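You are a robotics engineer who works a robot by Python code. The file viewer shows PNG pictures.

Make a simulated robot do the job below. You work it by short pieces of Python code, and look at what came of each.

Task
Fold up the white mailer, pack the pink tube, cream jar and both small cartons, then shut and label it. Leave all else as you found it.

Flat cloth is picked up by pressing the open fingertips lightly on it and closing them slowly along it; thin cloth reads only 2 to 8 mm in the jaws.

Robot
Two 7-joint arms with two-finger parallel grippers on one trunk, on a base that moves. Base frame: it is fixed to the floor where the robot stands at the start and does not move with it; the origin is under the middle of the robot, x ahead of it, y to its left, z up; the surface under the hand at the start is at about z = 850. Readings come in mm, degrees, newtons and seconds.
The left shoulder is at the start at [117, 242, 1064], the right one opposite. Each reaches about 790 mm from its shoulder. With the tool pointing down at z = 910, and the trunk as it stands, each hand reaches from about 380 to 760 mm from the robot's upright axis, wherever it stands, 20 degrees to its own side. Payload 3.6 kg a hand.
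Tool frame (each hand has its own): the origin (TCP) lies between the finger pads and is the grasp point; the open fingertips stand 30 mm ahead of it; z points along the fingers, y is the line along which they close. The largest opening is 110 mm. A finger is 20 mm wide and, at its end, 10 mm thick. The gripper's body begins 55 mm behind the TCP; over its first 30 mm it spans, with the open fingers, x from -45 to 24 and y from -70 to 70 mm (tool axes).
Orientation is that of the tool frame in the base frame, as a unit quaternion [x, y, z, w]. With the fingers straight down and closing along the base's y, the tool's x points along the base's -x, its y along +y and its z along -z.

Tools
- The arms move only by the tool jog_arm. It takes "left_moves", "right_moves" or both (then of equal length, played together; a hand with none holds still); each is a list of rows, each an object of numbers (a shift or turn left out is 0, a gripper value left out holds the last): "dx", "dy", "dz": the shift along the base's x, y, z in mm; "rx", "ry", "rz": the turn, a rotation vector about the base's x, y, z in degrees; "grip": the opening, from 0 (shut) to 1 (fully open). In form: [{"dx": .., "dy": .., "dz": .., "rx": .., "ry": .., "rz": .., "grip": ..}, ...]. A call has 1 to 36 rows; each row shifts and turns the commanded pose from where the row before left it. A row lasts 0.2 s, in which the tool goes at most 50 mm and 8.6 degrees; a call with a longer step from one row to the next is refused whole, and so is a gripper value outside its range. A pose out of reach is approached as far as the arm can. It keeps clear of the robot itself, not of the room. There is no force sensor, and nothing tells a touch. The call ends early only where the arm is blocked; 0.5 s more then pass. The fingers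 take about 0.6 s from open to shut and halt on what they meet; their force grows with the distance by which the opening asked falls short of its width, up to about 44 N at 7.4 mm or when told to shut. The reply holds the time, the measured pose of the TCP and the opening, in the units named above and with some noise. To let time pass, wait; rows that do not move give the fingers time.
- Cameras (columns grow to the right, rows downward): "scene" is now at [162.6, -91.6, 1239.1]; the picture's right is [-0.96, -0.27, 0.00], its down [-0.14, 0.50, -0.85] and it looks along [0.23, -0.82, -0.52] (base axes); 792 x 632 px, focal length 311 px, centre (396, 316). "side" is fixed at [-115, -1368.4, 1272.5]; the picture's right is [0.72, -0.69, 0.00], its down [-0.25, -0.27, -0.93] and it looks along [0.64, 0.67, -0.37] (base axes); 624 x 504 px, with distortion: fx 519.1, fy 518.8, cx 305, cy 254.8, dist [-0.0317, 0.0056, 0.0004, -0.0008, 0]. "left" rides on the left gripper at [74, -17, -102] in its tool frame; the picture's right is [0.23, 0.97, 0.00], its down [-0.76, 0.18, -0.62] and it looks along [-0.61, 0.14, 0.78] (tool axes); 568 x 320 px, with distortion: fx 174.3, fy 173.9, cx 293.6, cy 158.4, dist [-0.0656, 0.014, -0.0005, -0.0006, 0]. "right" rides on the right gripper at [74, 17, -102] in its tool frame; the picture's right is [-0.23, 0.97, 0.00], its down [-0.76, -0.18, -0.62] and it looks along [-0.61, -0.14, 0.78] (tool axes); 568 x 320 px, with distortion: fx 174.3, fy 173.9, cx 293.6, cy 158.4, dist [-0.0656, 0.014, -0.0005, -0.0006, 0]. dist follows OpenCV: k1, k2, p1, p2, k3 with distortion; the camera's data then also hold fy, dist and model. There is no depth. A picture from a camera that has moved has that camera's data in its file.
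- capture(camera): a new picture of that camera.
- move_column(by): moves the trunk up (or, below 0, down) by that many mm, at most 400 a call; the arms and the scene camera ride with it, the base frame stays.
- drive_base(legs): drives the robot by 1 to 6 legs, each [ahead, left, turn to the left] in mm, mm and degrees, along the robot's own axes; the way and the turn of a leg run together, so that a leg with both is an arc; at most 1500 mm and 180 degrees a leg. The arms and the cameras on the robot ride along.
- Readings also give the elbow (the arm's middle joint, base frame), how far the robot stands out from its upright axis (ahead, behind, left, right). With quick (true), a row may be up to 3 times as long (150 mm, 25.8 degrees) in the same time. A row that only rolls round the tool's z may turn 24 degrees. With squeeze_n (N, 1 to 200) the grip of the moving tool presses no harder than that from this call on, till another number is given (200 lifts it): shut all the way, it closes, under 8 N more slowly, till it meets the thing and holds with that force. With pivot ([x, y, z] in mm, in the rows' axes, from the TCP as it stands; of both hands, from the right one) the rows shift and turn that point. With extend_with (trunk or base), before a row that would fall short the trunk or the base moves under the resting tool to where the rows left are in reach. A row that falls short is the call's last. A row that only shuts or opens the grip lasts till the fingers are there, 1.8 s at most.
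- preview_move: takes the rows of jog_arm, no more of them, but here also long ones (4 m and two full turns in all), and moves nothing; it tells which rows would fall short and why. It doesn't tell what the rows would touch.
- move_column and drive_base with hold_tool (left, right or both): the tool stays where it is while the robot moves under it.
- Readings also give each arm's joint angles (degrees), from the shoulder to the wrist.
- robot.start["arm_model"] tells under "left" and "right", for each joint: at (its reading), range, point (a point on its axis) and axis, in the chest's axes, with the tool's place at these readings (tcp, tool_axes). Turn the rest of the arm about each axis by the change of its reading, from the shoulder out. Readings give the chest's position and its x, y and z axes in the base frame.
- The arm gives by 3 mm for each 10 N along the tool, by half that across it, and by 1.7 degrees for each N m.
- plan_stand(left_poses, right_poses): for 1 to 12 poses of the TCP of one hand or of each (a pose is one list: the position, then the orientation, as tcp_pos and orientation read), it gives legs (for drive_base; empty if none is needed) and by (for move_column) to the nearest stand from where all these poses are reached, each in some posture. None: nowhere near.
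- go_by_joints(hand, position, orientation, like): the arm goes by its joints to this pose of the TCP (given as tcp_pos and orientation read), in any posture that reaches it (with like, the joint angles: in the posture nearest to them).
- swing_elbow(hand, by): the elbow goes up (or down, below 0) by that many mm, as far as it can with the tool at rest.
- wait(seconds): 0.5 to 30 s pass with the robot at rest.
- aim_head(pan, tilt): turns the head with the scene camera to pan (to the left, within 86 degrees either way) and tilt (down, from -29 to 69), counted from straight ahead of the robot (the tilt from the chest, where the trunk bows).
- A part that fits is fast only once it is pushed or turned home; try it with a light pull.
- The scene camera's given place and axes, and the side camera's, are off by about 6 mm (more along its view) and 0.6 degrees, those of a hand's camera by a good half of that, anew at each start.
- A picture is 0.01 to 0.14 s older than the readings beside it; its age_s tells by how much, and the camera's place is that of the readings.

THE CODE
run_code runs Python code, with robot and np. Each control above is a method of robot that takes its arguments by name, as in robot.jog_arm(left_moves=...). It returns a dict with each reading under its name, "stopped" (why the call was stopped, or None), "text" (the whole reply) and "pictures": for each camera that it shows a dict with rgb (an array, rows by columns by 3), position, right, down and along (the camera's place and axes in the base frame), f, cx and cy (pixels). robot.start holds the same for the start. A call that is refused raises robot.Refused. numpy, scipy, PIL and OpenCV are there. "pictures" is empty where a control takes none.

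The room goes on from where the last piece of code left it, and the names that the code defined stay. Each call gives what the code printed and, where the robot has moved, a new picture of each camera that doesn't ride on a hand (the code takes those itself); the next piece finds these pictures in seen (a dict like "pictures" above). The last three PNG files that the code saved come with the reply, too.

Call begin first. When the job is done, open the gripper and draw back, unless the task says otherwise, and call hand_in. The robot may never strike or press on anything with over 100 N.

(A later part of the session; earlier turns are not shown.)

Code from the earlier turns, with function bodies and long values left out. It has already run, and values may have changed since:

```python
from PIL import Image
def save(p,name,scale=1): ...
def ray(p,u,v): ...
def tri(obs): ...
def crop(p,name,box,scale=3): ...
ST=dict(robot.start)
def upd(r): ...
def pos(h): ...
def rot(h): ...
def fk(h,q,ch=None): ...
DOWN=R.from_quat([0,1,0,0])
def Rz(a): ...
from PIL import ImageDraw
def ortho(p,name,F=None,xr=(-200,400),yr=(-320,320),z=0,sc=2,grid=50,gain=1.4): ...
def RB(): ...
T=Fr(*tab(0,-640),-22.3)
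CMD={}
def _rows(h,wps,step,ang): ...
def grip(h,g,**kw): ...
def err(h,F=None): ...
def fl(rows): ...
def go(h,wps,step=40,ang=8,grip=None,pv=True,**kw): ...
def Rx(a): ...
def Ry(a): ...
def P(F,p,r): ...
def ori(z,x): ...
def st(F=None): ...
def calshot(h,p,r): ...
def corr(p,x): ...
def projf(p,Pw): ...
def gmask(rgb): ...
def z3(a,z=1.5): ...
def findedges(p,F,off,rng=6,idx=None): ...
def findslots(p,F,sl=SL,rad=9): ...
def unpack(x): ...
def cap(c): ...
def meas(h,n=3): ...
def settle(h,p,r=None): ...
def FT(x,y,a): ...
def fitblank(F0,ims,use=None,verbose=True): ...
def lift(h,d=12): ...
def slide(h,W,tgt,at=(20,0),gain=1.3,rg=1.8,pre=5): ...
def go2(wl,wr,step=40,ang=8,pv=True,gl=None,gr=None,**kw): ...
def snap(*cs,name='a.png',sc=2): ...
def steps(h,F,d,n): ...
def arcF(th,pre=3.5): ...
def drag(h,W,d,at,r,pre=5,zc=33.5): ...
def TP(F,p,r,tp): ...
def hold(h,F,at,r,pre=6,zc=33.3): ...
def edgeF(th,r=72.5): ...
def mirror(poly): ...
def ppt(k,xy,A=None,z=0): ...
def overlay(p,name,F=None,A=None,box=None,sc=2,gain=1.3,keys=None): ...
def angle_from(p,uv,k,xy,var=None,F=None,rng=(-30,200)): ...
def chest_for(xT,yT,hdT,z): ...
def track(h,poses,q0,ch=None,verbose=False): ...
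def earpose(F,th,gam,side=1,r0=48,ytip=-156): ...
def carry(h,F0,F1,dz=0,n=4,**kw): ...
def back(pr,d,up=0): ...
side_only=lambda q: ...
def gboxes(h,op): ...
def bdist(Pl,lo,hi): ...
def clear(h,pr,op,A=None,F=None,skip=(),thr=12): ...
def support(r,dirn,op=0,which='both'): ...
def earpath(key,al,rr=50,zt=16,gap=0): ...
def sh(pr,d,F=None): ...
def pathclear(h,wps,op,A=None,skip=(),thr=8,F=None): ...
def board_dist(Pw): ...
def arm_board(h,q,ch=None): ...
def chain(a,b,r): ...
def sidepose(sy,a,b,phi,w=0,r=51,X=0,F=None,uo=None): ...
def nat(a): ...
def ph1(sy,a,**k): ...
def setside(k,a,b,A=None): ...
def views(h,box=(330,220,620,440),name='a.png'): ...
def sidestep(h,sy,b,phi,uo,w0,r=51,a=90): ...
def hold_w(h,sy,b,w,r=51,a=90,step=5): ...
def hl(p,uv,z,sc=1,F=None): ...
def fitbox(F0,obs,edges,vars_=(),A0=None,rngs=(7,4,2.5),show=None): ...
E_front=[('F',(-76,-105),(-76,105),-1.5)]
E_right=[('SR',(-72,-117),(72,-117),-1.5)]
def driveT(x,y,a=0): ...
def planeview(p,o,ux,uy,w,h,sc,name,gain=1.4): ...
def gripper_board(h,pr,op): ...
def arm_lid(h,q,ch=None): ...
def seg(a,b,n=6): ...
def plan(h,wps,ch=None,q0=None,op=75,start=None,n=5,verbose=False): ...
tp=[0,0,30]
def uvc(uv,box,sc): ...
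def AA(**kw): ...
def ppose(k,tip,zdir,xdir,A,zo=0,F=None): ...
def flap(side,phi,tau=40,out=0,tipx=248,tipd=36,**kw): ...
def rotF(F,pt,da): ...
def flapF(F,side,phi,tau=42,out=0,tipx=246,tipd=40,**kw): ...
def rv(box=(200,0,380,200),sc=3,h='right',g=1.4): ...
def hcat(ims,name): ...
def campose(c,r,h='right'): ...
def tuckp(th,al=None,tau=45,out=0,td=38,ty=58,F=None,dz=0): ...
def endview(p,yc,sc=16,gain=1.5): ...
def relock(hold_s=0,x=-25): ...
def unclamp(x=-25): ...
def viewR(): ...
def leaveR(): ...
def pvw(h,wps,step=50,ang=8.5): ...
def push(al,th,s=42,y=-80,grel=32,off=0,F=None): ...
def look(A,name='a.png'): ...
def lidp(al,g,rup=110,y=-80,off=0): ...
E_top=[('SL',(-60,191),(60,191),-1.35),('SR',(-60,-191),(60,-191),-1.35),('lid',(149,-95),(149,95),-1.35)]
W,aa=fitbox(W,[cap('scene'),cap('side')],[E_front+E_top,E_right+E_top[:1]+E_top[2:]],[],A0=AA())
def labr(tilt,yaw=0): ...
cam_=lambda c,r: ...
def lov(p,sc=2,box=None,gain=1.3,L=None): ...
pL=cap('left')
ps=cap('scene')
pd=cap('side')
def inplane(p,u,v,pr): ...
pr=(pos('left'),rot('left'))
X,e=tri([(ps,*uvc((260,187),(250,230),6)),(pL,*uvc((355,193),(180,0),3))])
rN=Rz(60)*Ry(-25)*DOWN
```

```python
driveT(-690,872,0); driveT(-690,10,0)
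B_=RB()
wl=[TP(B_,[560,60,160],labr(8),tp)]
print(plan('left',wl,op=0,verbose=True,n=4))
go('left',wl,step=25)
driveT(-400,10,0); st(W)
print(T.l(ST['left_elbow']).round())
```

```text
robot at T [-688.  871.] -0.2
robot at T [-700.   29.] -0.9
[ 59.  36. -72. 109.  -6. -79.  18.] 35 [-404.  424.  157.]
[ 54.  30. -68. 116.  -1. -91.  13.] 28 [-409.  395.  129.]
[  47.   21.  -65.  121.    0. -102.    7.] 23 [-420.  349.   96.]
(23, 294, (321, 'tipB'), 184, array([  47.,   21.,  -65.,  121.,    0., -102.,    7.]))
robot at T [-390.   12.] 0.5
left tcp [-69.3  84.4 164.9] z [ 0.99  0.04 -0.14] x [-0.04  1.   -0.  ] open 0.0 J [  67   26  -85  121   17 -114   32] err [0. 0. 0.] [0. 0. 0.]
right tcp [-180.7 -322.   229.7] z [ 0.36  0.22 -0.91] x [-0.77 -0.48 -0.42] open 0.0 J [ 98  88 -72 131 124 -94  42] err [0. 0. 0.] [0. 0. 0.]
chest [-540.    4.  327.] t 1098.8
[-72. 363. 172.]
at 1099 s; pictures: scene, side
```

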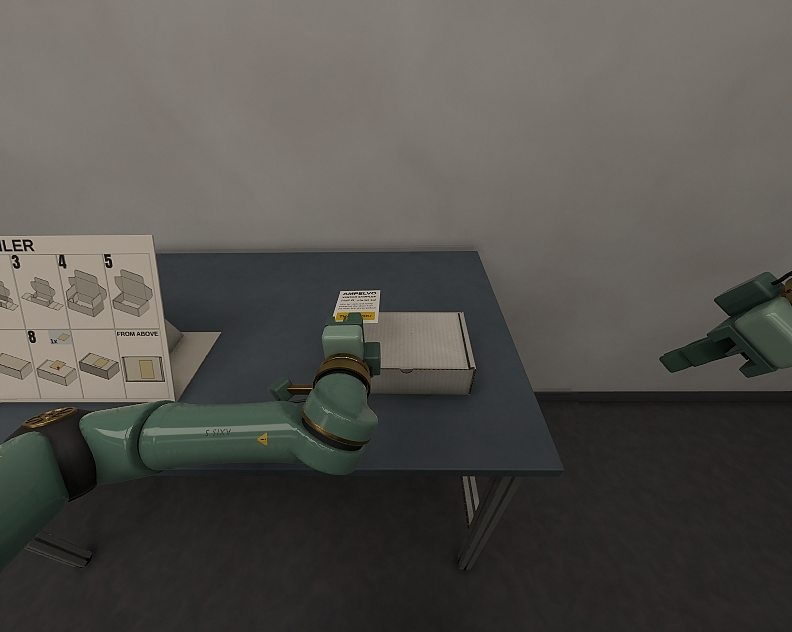

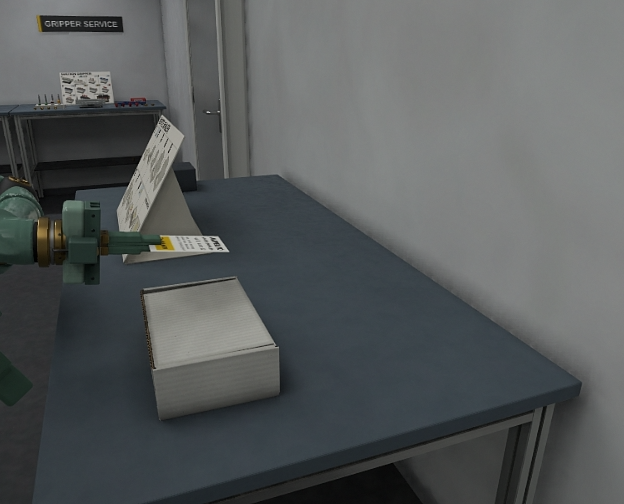

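```python
FE=[-2.4,0,125]
def labp(z,x=58,y=-20,tilt=8,yaw=0): return TP(W,[x,y,z],labr(tilt,yaw),FE)
print(clear('left',labp(76),0,thr=15))
go('left',[labp(130),labp(90)],step=15)
wr=[TP(W,[0,-200,180],Rz(50)*Ry(-25)*DOWN,tp),TP(W,[62,-60,150],rN,tp)]
print(plan('right',wr,op=0)); go('right',wr)
upd(robot.wait(seconds=0.5)); st(W)
ps=cap('scene'); pd=cap('side'); pR=cap('right')
def labov(p,box,sc,gain=1.3):
    im=overlay(p,None,box=box,sc=sc,keys=['lid','F'],gain=gain); D=ImageDraw.Draw(im)
    q=np.array([[36,0,9],[36,0,125],[-41,0,125],[-41,0,9],[36,0,9]],float); Pw=rot('left').apply(q)+pos('left')
    D.line([tuple(u) for u in (projf(p,Pw)+.5-box[:2])*sc],fill=(0,255,0))
    q=np.array([[-57.5,18.5,74],[57.5,18.5,76],[57.5,-58.5,76],[-57.5,-58.5,74],[-57.5,18.5,74]]); 
    D.line([tuple(u) for u in (projf(p,W.w(q))+.5-box[:2])*sc],fill=(0,120,255)); return im
hcat([labov(ps,(330,280,490,400),5),labov(pd,(110,240,290,400),4)],'a.png'); labov(pR,(0,0,568,320),2.4).save('b.png')
```

```text
[('F', 'tipB', 13), ('F', 'fB', 5), ('lid', 'tipB', 8), ('lid', 'fB', 7), ('tuck', 'tipB', 13), ('tuck', 'fB', 8)]
(20, 442, (473, 'rail'), 49, array([ 89.,  21., -65.,  66., 109., -98.,  13.]))
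left tcp [-64.8 -18.4 108.1] z [ 0.99  0.   -0.14] x [-0.  1.  0.] open 0.0 J [  64    8  -91  101   10 -111   35] err [ 0.9 -0.8  0.7] [0.1 0.2 0.1]
right tcp [ 56.1 -70.7 176.4] z [ 0.21  0.37 -0.91] x [-0.45 -0.79 -0.42] open 0.0 J [ 93  22 -74  65 113 -91  10] err [ 0.4  0.3 -0.8] [ 0.  -0.   0.2]
chest [-541.    4.  329.] t 1104.3
at 1104 s; pictures: scene, side, a.png, b.png
```

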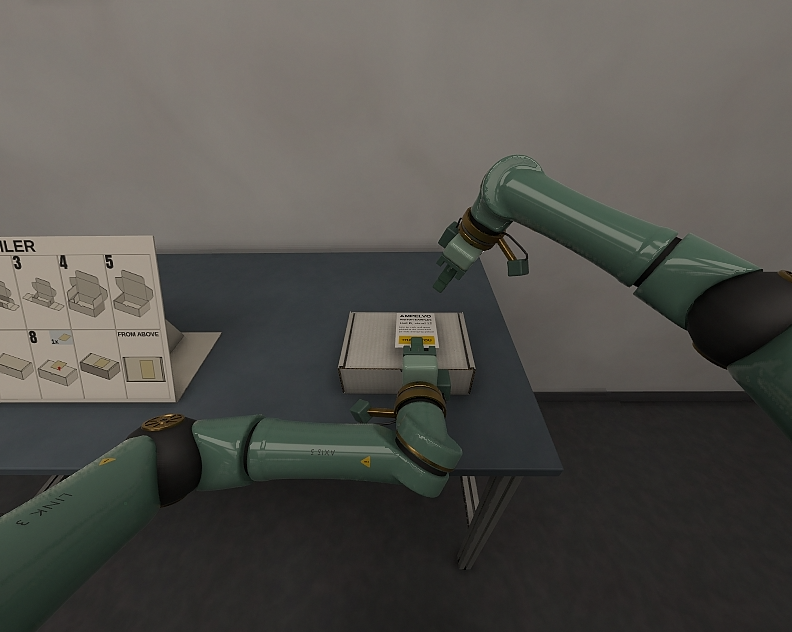

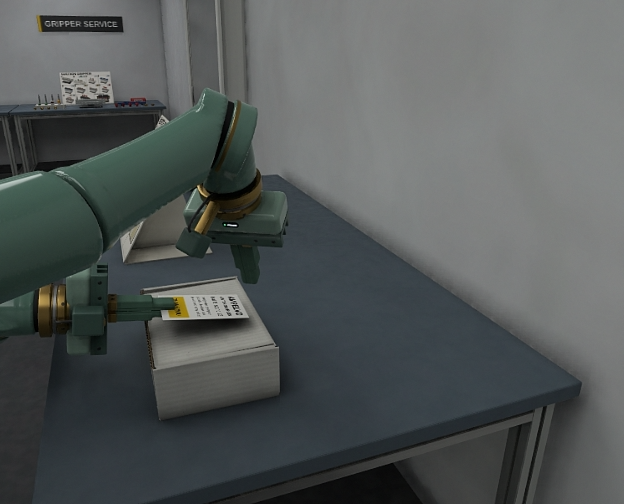

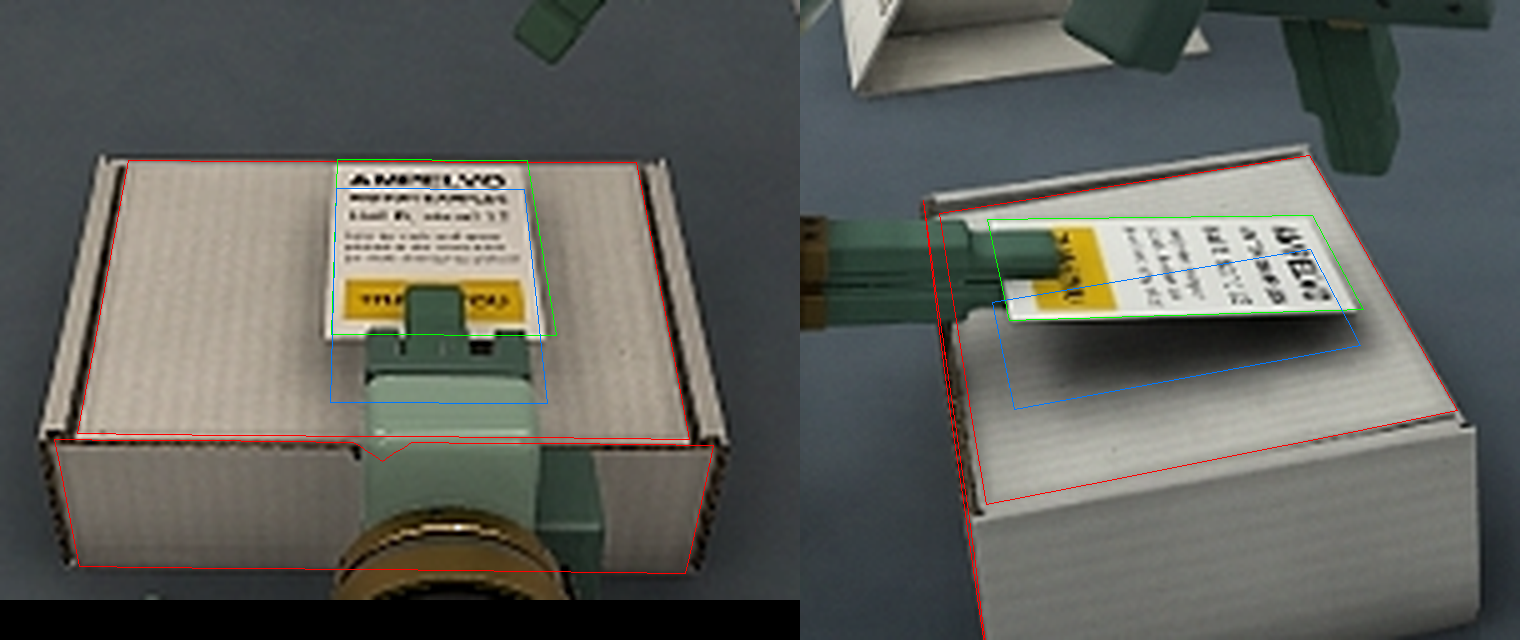

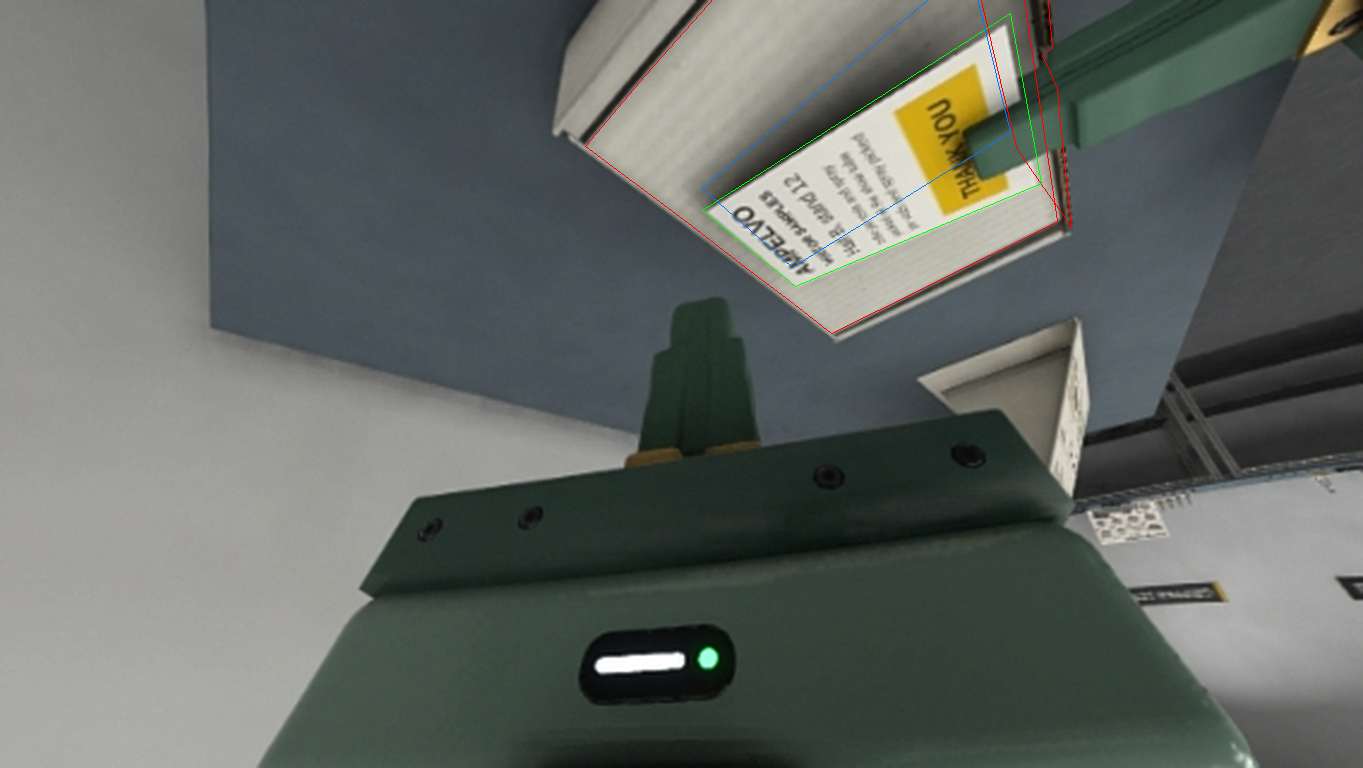

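```python
obs={'NL':((325,339),(188,221),None),'NR':((545,341),(208,320),(1006,25)),'FL':((335,163),(512,217),(797,285)),'FR':((527,163),(556,311),(708,210))}
LC={}
for k,(a,b,c) in obs.items():
    o=[(ps,*uvc(a,(330,280),5)),(pd,*uvc(b,(110,240),4))]+([(pR,*uvc(c,(0,0),2.4))] if c else [])
    X,e=tri(o); LC[k]=W.l(X); print(k,W.l(X).round(1),np.round(e,1),rot('left').inv().apply(X-pos('left')).round(1))
d=(LC['FL']+LC['FR']-LC['NL']-LC['NR'])/2; print('yaw',np.degrees(np.arctan2(d[1],d[0])),'far centre',(LC['FL']+LC['FR'])/2)
```

```text
NL [-56.1  19.9 104.8] [0.4 0.4] [38.2 -2.1  9.3]
NR [-55.7 -55.2 104.3] [0.5 0.3 0.6] [-36.9  -2.4   9.5]
FL [58.4 19.1 88.8] [0.3 0.7 0.7] [ 37.1  -1.5 124.8]
FR [ 56.6 -58.4  90.2] [0.4 0.8 0.9] [-40.3  -0.2 122.6]
yaw -0.9923901921595762 far centre [ 57.47162147 -19.64832458  89.52605365]
at 1104 s; pictures: none, as the robot has not moved
```

```python
print(ppt('lid',[(169,0),(284,0)],z=-1.35))
go('left',[labp(84,x=58,y=-20.3,yaw=1,tilt=8.5)],step=5)
go('left',[labp(76.5,x=58,y=-20.3,yaw=1,tilt=8.5)],step=3)
print(err('left',W))
ps=cap('scene'); pd=cap('side')
hcat([labov(ps,(330,280,490,400),5),labov(pd,(110,240,290,400),4)],'a.png')
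ED=[10,0,30]
go('right',[TP(W,[58,-20,100],rN,ED)],step=20)
go('right',[TP(W,[58,-20,82],rN,ED)],step=8)
for z in (78,76,74.5):
    go('right',[TP(W,[58,-20,z],rN,ED)],step=3,pv=False); print(z,err('right',W)[0],err('left',W)[0])
labov(cap('right'),(0,0,568,320),2.4).save('b.png')
```

```text
[[ 57.25013973   0.          75.11973727]
 [-57.72463887   0.          72.71135898]]
(array([-1.2, -0.6,  0.3]), array([ 0.2, -0. , -0.3]))
78 [-0.9 -0.3 -1.1] [-1.3 -0.5  0.3]
76 [-0.2  0.8 -0.2] [-1.3 -0.5  0.2]
74.5 [-0.1  0.7  1.1] [-1.3 -0.5  0.2]
at 1110 s; pictures: scene, side, a.png, b.png
```

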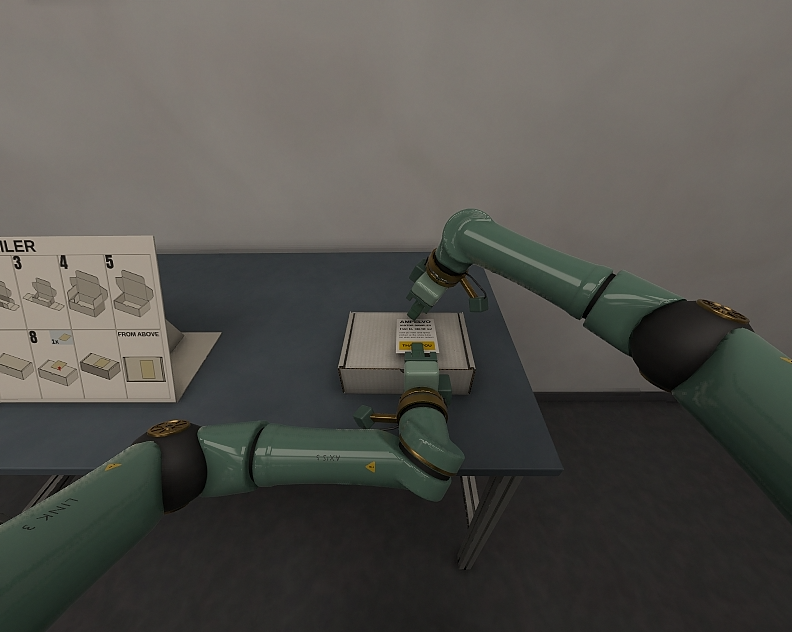

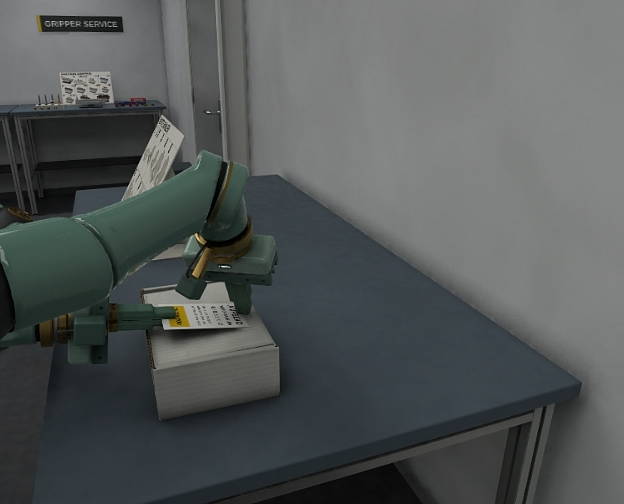

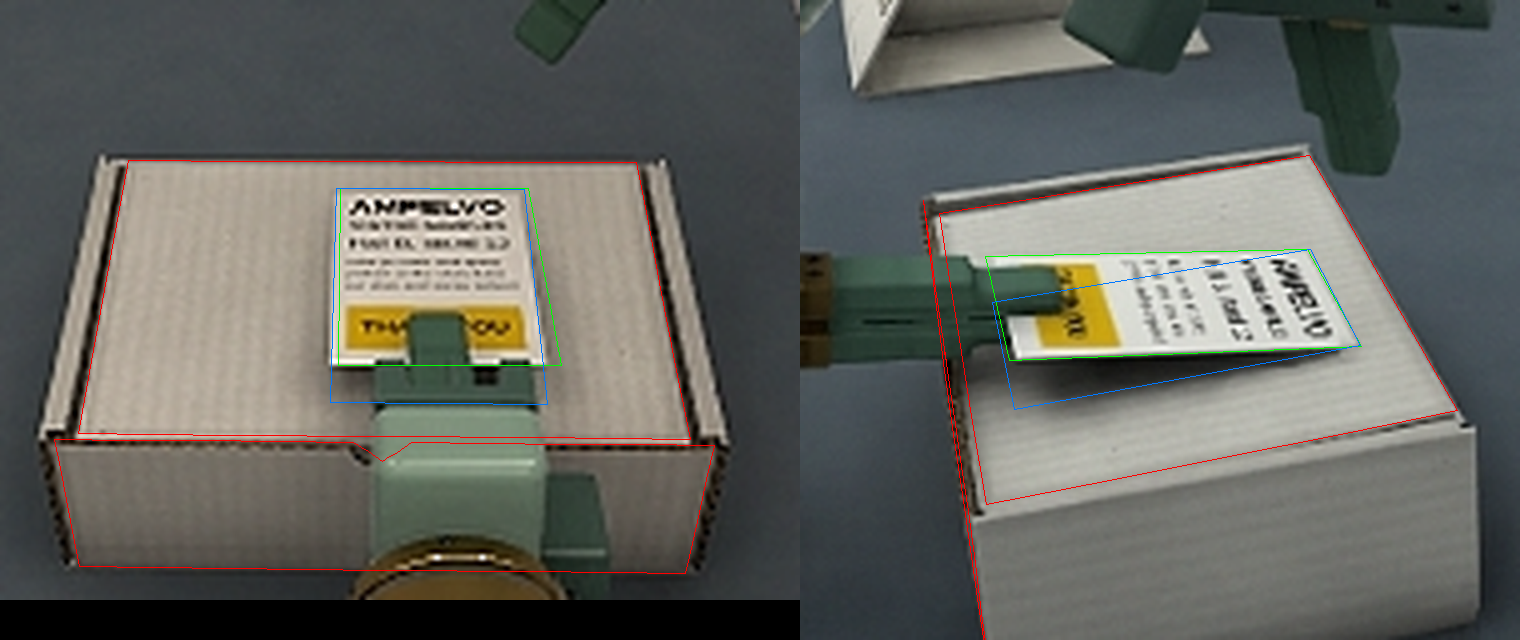

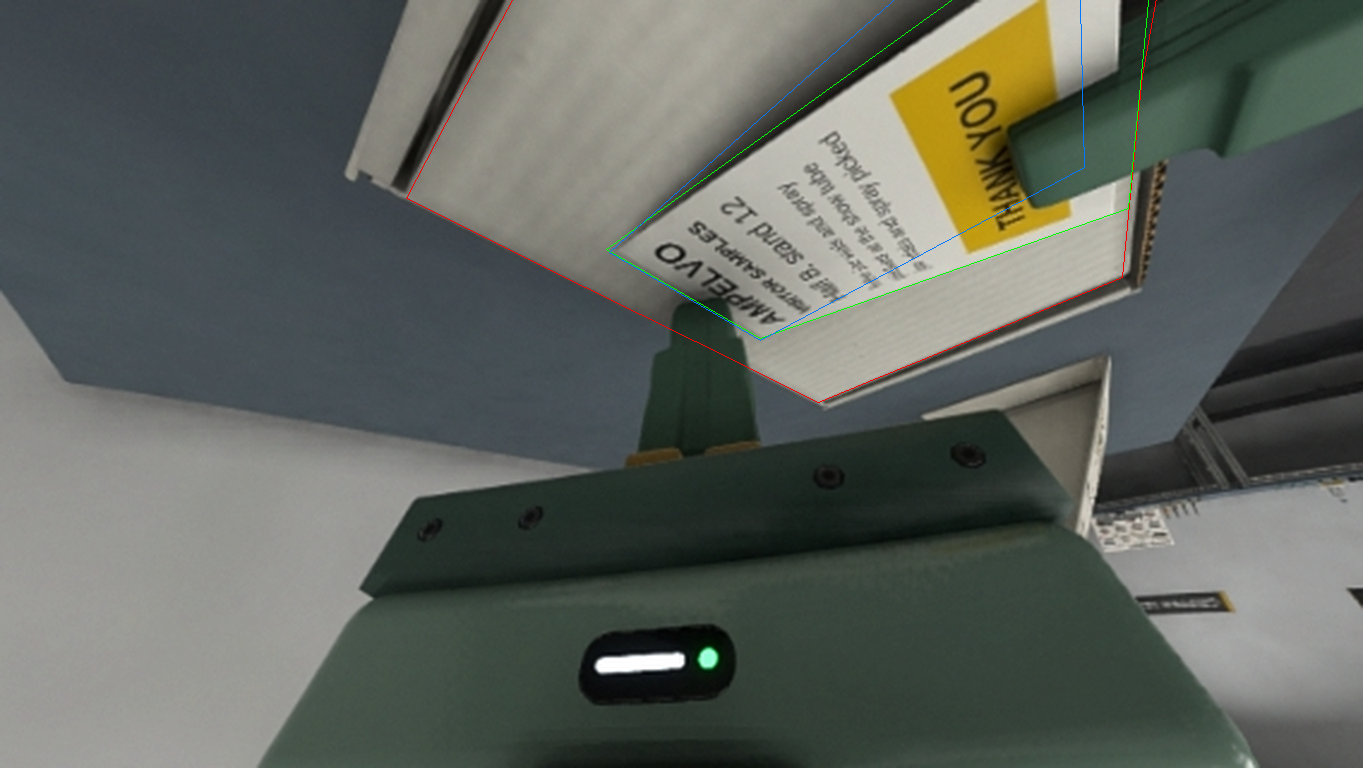

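```python
go('right',[TP(W,[58,-20,73.7],rN,ED)],step=3,pv=False); print(err('right',W)[0])
p,r=CMD['left']
go('left',[(p+[0,0,2.0],r)],grip=5/110,pv=False); print(grip('left',5/110))
p,r=CMD['left']
go('left',[back((p,r),14)],step=3,pv=False)
i1=labov(cap('side'),(110,240,290,400),4)
go('left',[back((p,r),32)],step=3,pv=False)
i2=labov(cap('side'),(110,240,290,400),4)
go('left',[back((p,r),60,25)],step=12)
hcat([i1,i2],'a.png'); labov(cap('scene'),(330,280,490,400),7).save('b.png')
```

```text
[-0.1  0.7  1.7]
4.0
at 1116 s; pictures: scene, side, a.png, b.png
```

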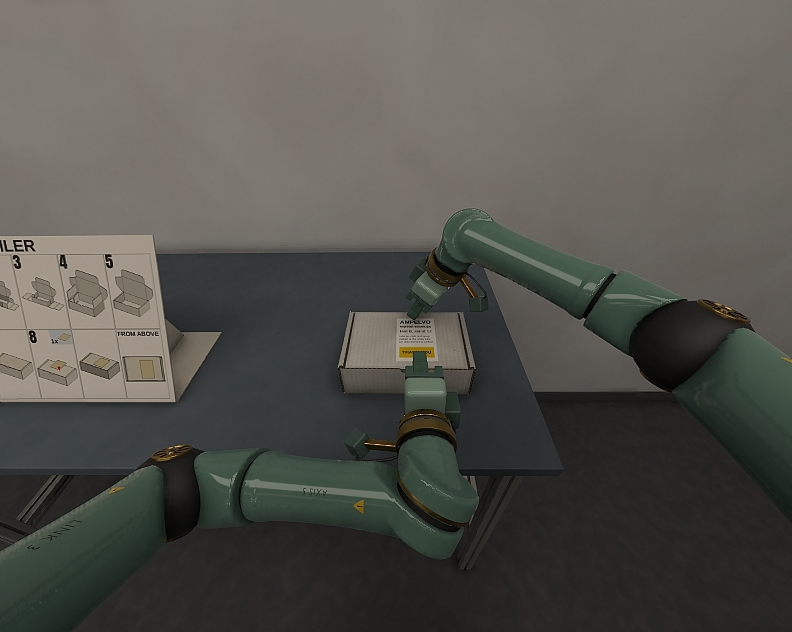

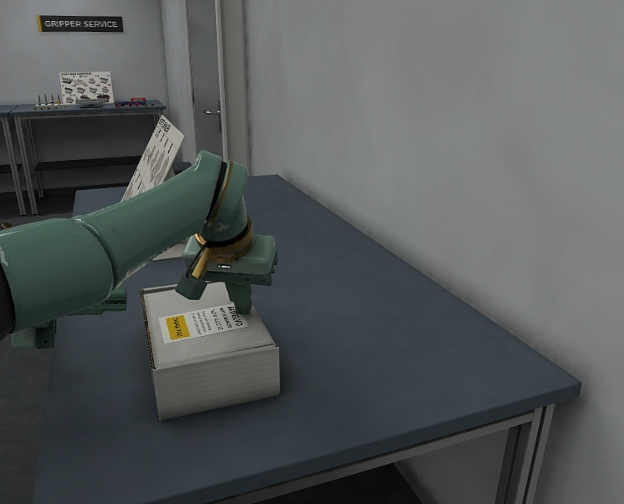

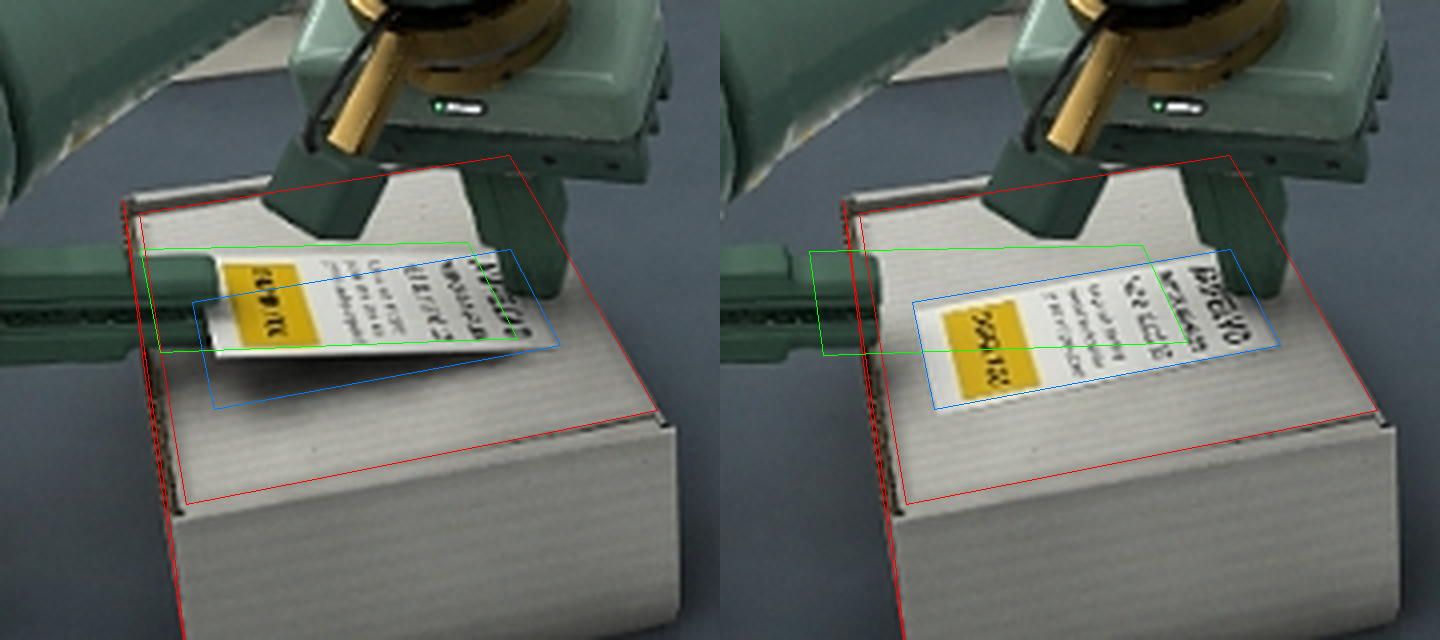

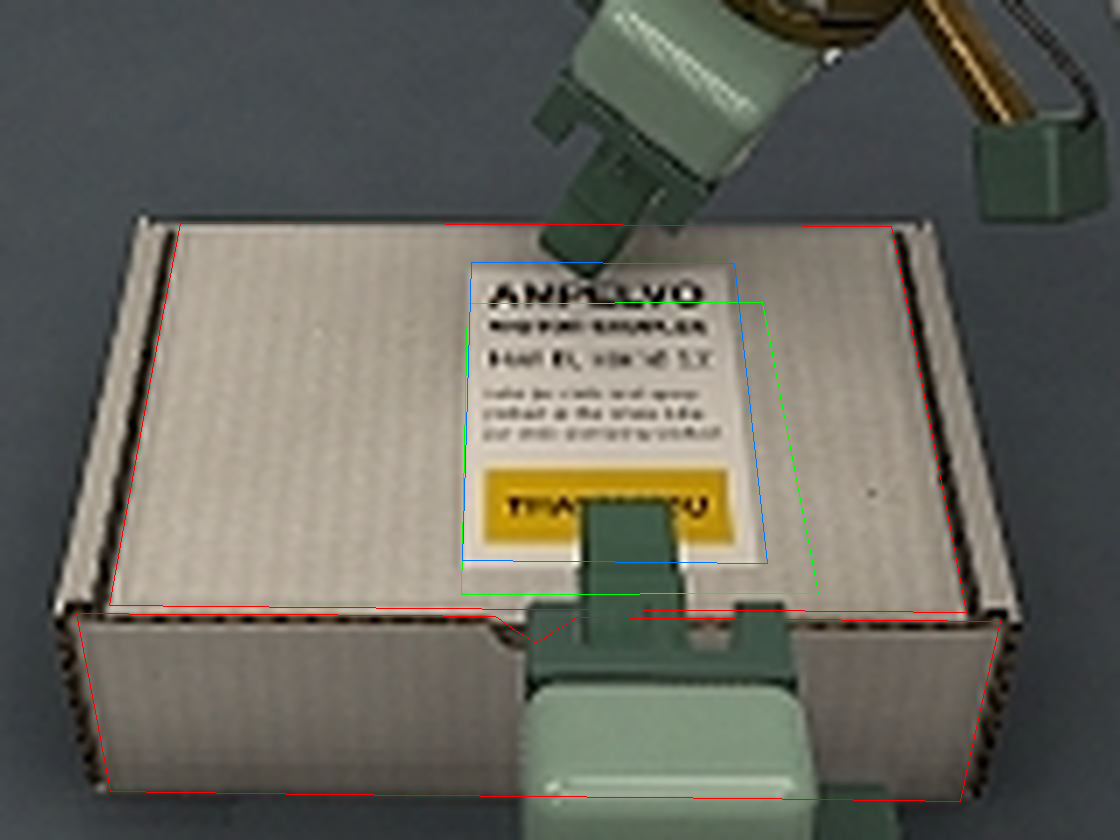

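```python
go('left',[TP(W,[-100,120,150],labr(20,-15),tp),TP(W,[-90,260,190],labr(35,-15),tp)])
go('right',[TP(W,[58,-20,80],rN,ED)],step=3,pv=False)
go('right',[TP(W,[40,-20,105],rN,ED),TP(W,[0,-20,100],Rz(30)*DOWN,tp),TP(W,[0,-20,90],DOWN,tp)],step=15)
zl=lambda x: 74.2+x*0.021
def dab(x,y,pre=3.2):
    go('right',[TP(W,[x,y,zl(x)+8],DOWN,tp)],step=25,pv=False); e0=err('right',W)[0][2]
    go('right',[TP(W,[x,y,zl(x)+1],DOWN,tp),TP(W,[x,y,zl(x)-pre],DOWN,tp)],step=7,pv=False)
    upd(robot.wait(seconds=0.6)); e1=err('right',W)[0][2]
    go('right',[TP(W,[x,y,zl(x)+8],DOWN,tp)],step=6,pv=False)
    return round(float(e0),1),round(float(e1),1)
pvw('right',[TP(W,[47,8.5,85],DOWN,tp),TP(W,[47,-48,85],DOWN,tp)])
for x in (0,24,-24): print(x,dab(x,-20))
labov(cap('scene'),(330,280,490,400),6).save('a.png')
```

```text
right hand would fall short: row 1 (row 1: the arm is stretched; short by 7.0 mm and 0.0 degrees; another posture of the arm reaches the last pose; with extend_with the robot looks for a place from which the rows are in reach)
0 (-1.3, 4.2)
24 (-1.5, 2.2)
-24 (-0.5, 2.2)
at 1131 s; pictures: scene, side, a.png
```

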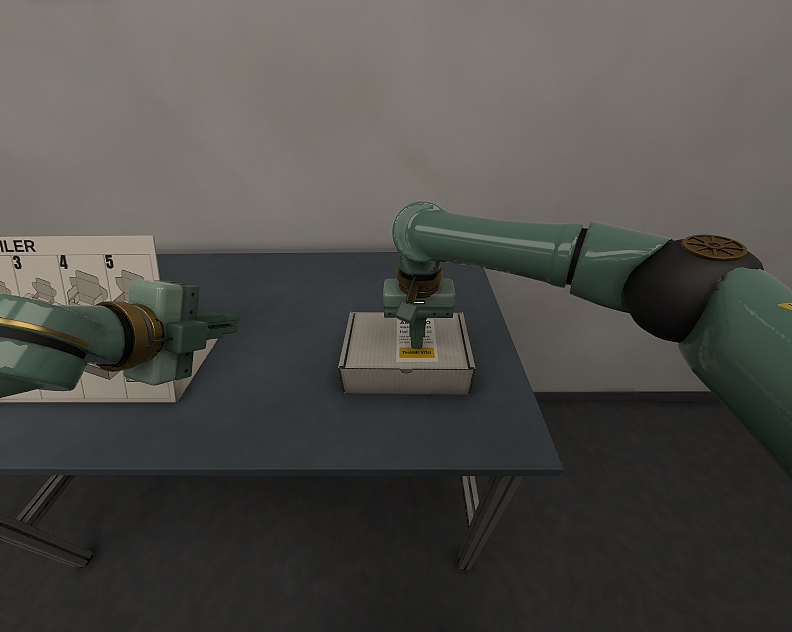

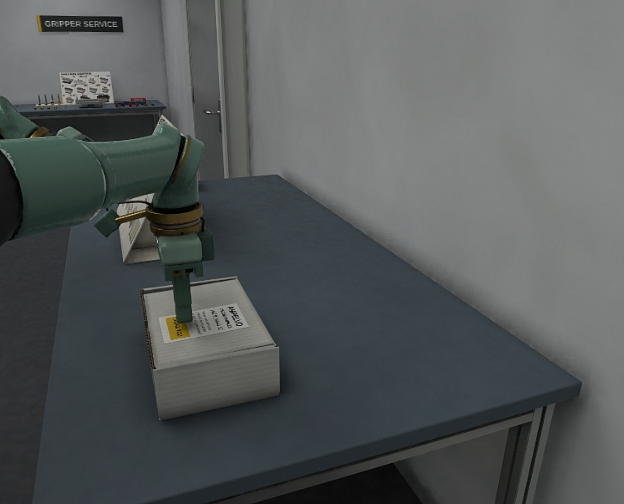

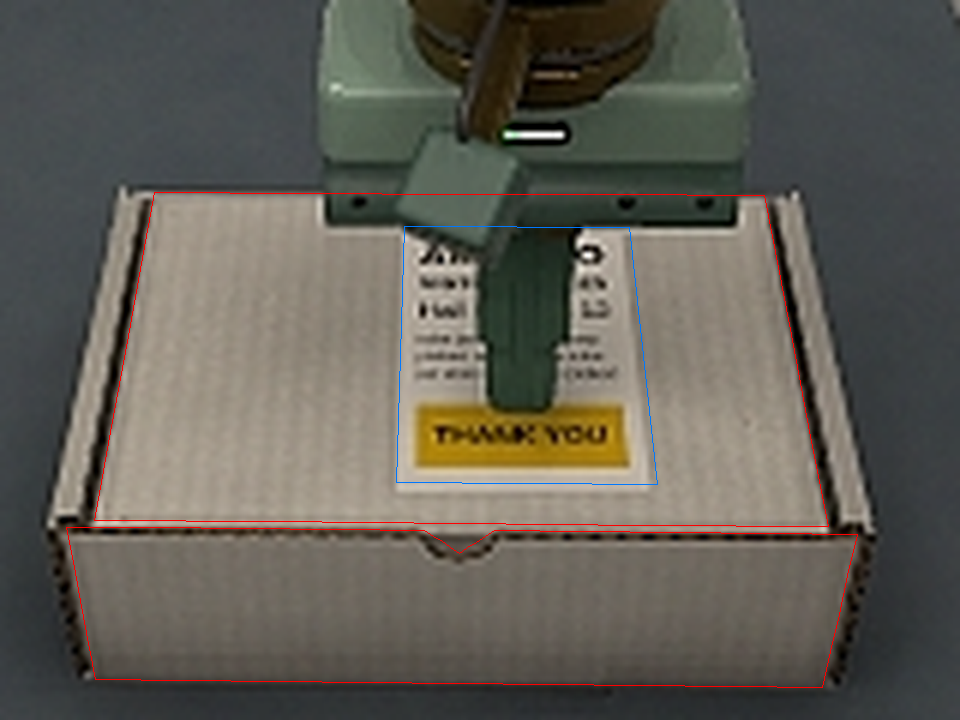

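```python
go('right',[TP(W,[-24,-20,115],DOWN,tp)],step=15)
go('left',[TP(W,[-110,270,200],Rz(-50)*Ry(-30)*DOWN,tp)])
driveT(-340,20,0); st(W)
print(gripper_board('left',CMD['left'],5),arm_board('left',ST['left_joint angles']))
pvw('right',[TP(W,[47,8.5,85],DOWN,tp),TP(W,[47,-48,85],DOWN,tp),TP(W,[-48,-48,85],DOWN,tp)])
go('right',[TP(W,[9,-10.5,95],DOWN,tp)])
out=[]
for i,x in enumerate((9,28,47,-10,-29,-48)):
    ys=(8,-11,-30,-48.5)
    for y in (ys if i%2==0 else ys[::-1]): out.append(dab(x,y,pre=2.8))
print(out)
go('right',[TP(W,[-48,8,130],DOWN,tp),TP(W,[-60,-200,190],Rz(30)*Ry(-15)*DOWN,tp)])
ps=cap('scene'); ortho(ps,'a.png',W,xr=(-110,110),yr=(-150,150),z=74,sc=4,grid=25,gain=1.25)
```

```text
robot at T [-348.   22.] 0.3
left tcp [-69.7 289.2 226.7] z [ 0.32 -0.38 -0.87] x [-0.55  0.67 -0.5 ] open 4.0 J [101  69 -80 115 123 -84  18] err [0. 0. 0.] [0. 0. 0.]
right tcp [ 26.1 -12.5 145.3] z [-0. -0. -1.] x [-1. -0.  0.] open 0.0 J [ 104   10  -97   66  130 -105   91] err [0. 0. 0.] [0. 0. 0.]
chest [-491.   12.  329.] t 1135.1
(117, 'rail') 106
every row is in reach
[(-0.2, 3.5), (-1.8, 2.0), (0.5, 3.0), (-1.5, 2.2), (-1.7, 3.8), (-2.4, 2.6), (-1.2, 3.1), (-2.4, 1.9), (-1.2, 2.3), (-0.3, 2.7), (-1.8, 3.3), (-0.6, 1.9), (-1.9, 3.0), (-2.1, 2.9), (-1.0, 2.3), (-1.7, 2.7), (0.5, 2.9), (-1.2, 2.7), (-0.6, 2.5), (-1.6, 2.3), (0.6, 2.1), (-1.5, 2.4), (-2.1, 1.9), (-1.4, 2.8)]
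at 1203 s; pictures: scene, side, a.png
```

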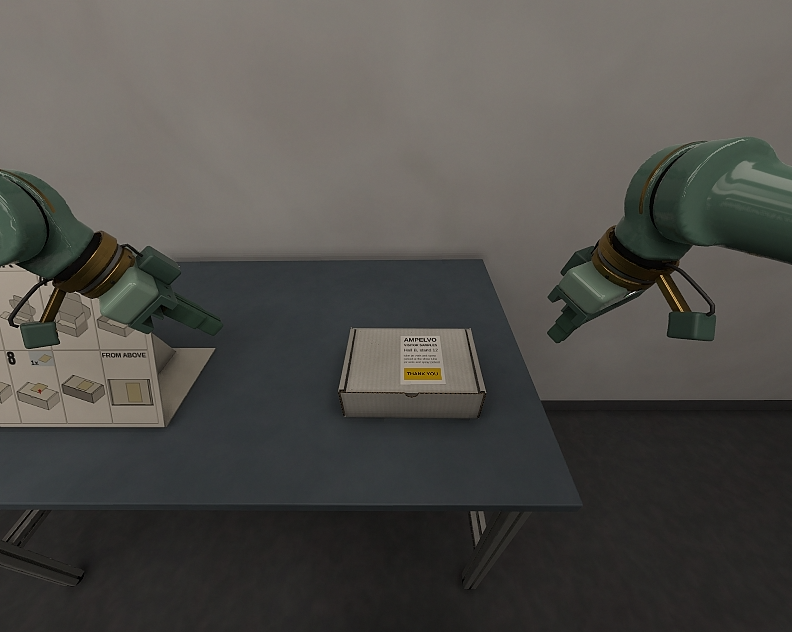

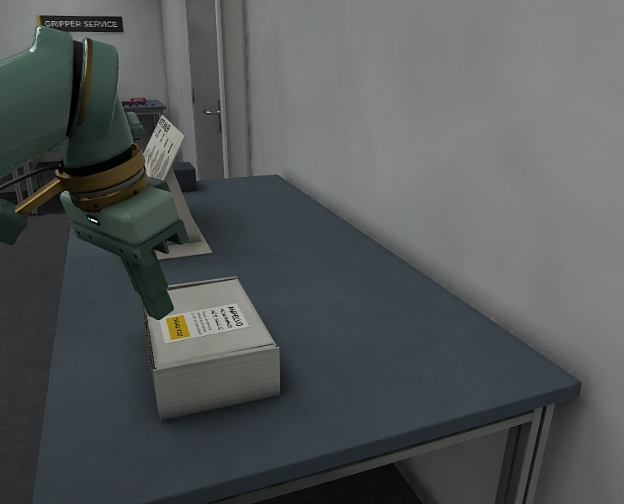

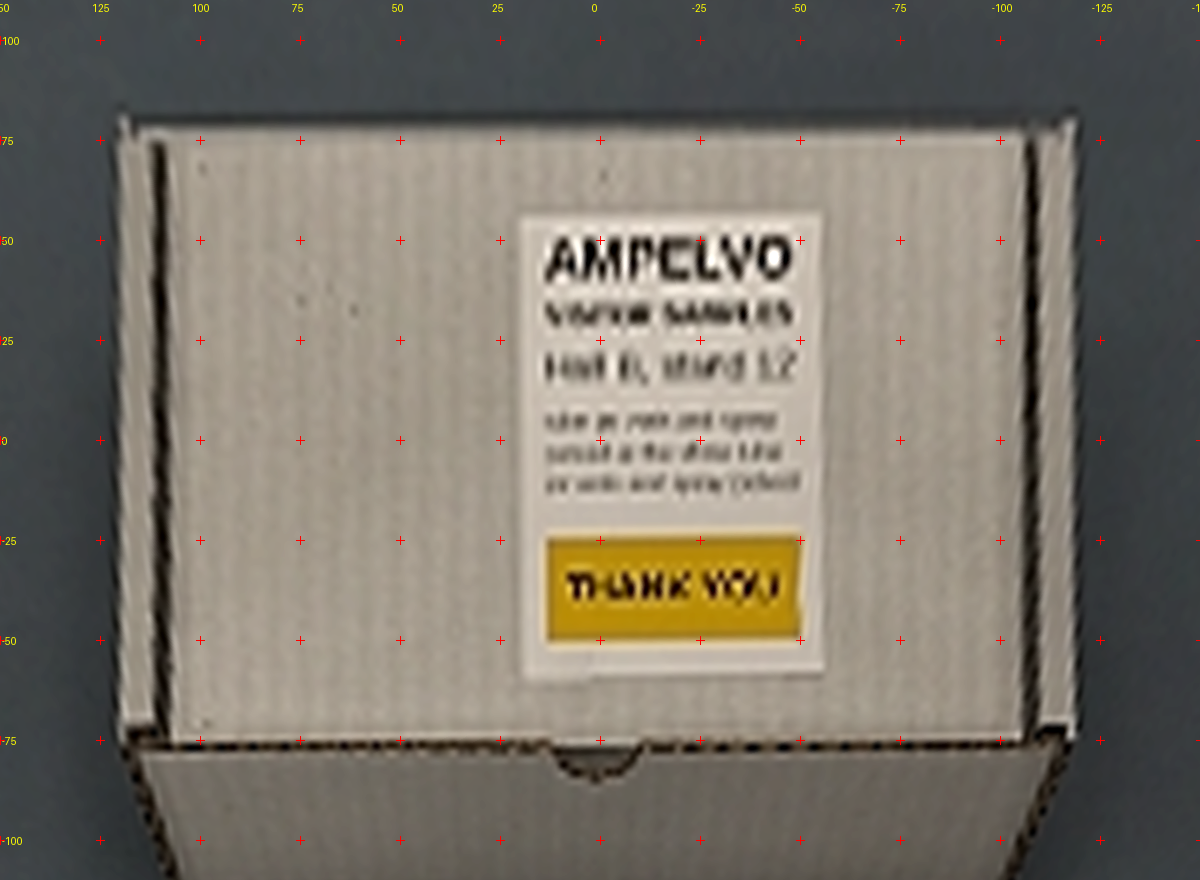

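```python
rHL=Rz(-90)*Ry(-20)*DOWN; rHR=Rz(90)*Ry(-20)*DOWN
go('left',[TP(W,[-20,140,140],rHL,ED),TP(W,[0,80,90],rHL,ED)],grip=0)
go('right',[TP(W,[-10,-100,140],rHR,ED),TP(W,[0,-40,90],rHR,ED)])
go('left',[TP(W,[0,80,76],rHL,ED),TP(W,[0,80,69.5],rHL,ED)],step=5,pv=False)
go('right',[TP(W,[0,-40,78],rHR,ED),TP(W,[0,-40,72.8],rHR,ED)],step=4,pv=False)
print(err('left',W)[0],err('right',W)[0])
a=cap('side'); a2=cap('right')
go('right',[TP(W,[6,-40,72.9],rHR,ED)],step=1.5,pv=False); upd(robot.wait(seconds=0.5))
print(err('left',W)[0],err('right',W)[0]); b2=cap('right')
go('right',[TP(W,[6,-40,82],rHR,ED)],step=4,pv=False)
go('left',[TP(W,[0,80,82],rHL,ED)],step=4,pv=False)
go2([TP(W,[-10,120,140],rHL,ED),TP(W,[-90,270,200],Rz(-50)*Ry(-30)*DOWN,tp)],[TP(W,[-10,-90,140],rHR,ED),TP(W,[-60,-200,190],Rz(30)*Ry(-15)*DOWN,tp)])
ps2=cap('scene')
hcat([ortho(p_,None,W,xr=(-90,90),yr=(-125,50),z=74,sc=4,grid=25,gain=1.25) for p_ in (ps,ps2)],'a.png')
hcat([Image.fromarray(x['rgb']).resize((852,480)) for x in (a2,b2)],'b.png')
```

```text
[1.  1.2 3.8] [-0.7  0.3  1.9]
[1.  1.2 3.8] [-0.7  1.1  1.1]
at 1217 s; pictures: scene, side, a.png, b.png
```

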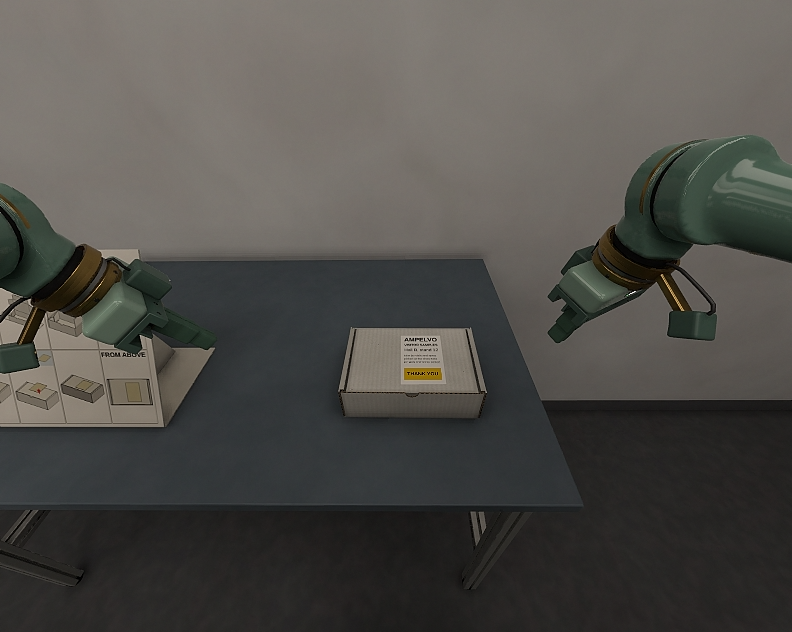

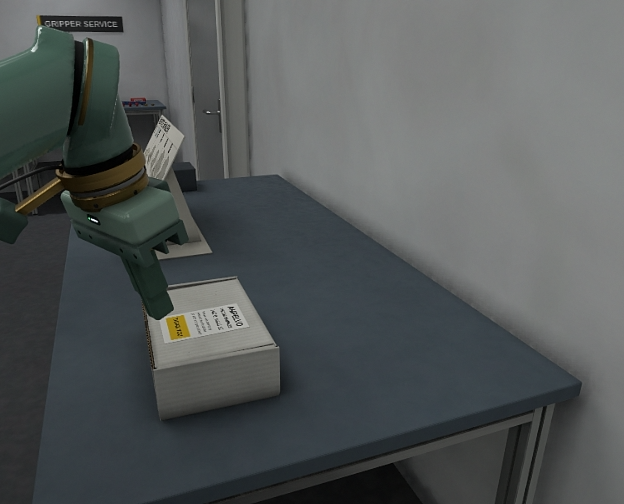

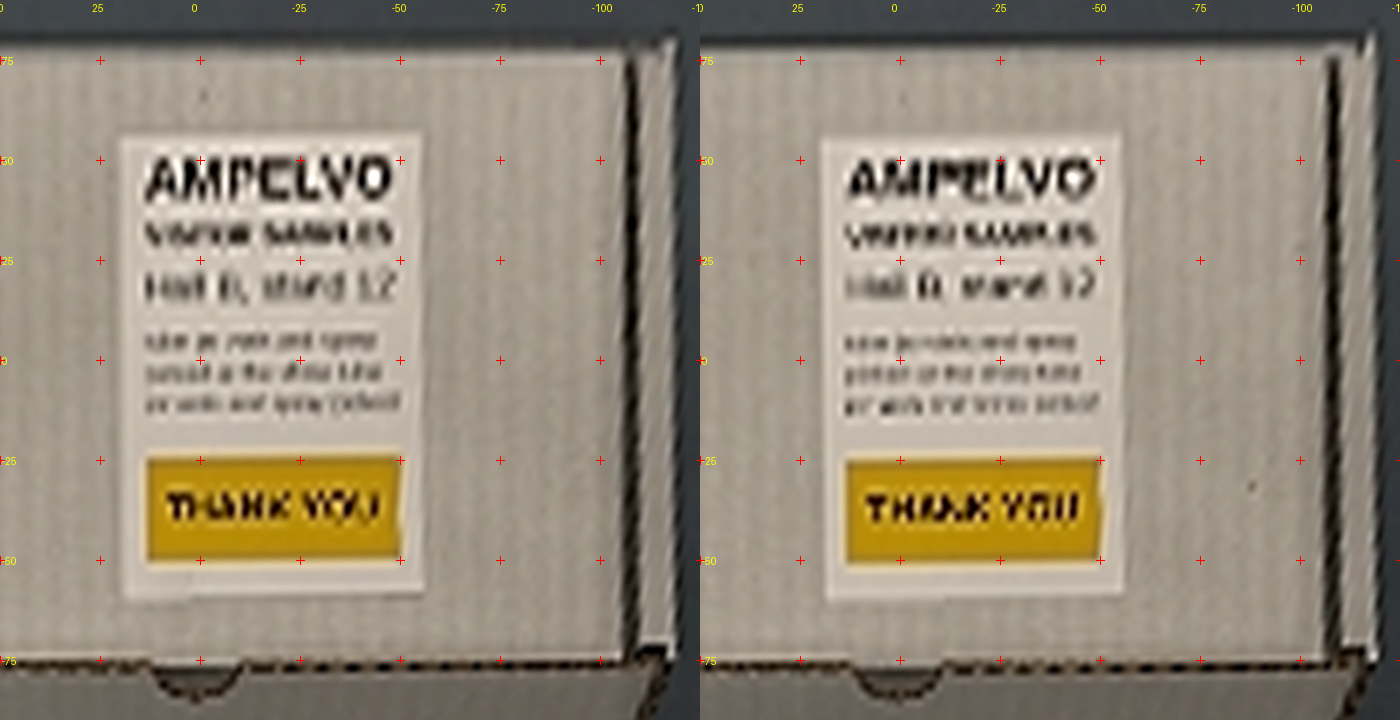

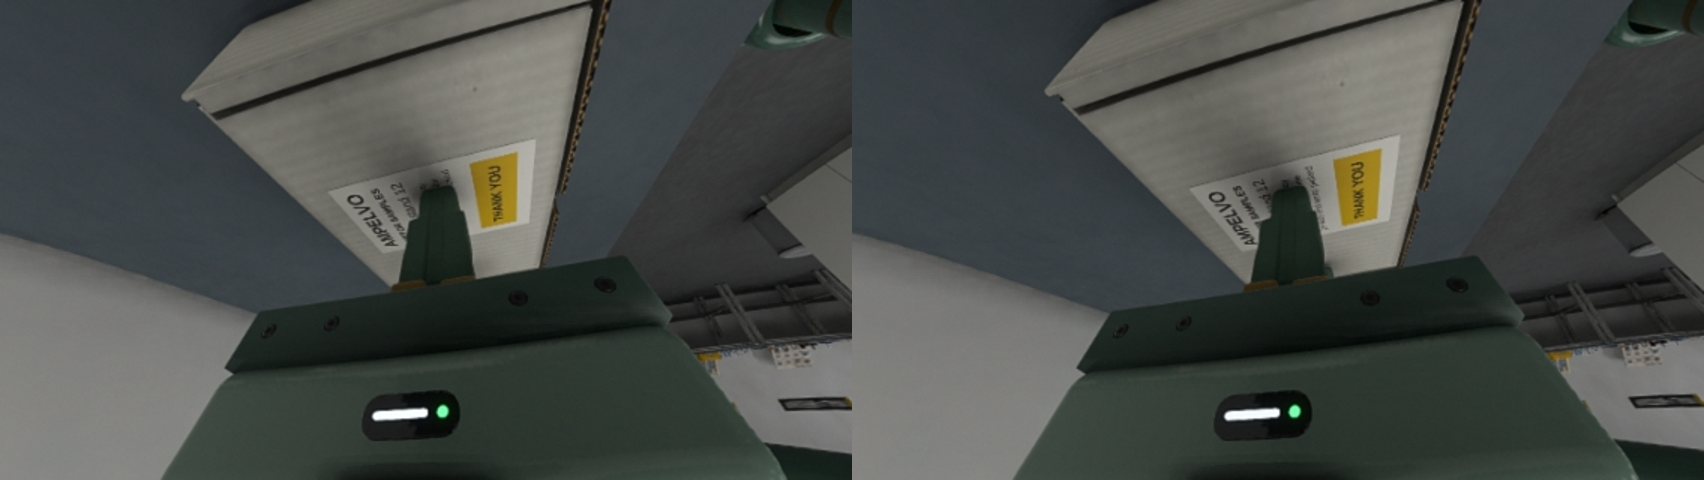

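```python
W,aa=fitbox(W,[cap('scene'),cap('side')],[E_front+E_top,E_right+E_top[:1]+E_top[2:]],[],A0=AA()); WBOX=W
go('left',[TP(W,[-130,420,260],Rz(-20)*Ry(-25)*DOWN,tp)]); print(gripper_board('left',CMD['left'],5))
rC2=Rz(45)*Ry(-68)*DOWN
vR=campose([-140,-114,90],rC2); vL=campose([-140,114,90],rC2)
wps=[sh(vR,[0,0,60]),vR,sh(vR,[0,0,25]),sh(vL,[0,0,25]),vL]
m=plan('right',wps,op=0,n=3); pc=pathclear('right',wps,0,thr=18); print(m,pc)
if m[0]>3 and not pc:
    go('right',wps[:2]); upd(robot.wait(seconds=0.5)); pe7=cap('right')
    go('right',wps[2:]); upd(robot.wait(seconds=0.5)); pe8=cap('right')
    go('right',[sh(vL,[0,0,60]),sh(vR,[0,0,60]),TP(W,[-110,-280,200],Rz(30)*Ry(-25)*DOWN,tp)])
    hcat([endview(pe8,114,16),endview(pe7,-114,16)],'a.png'); save(pe7,'b.png',2)
```

```text
box at T [200.2  -9.5] -1.73 {} [70, 37] med 0.48
(148, 'tipA')
(15, 180, (206, 'tipA'), -6, array([ 59.,   4., -72.,  98.,  22., -63.,  65.])) {}
at 1227 s; pictures: scene, side, a.png, b.png
```

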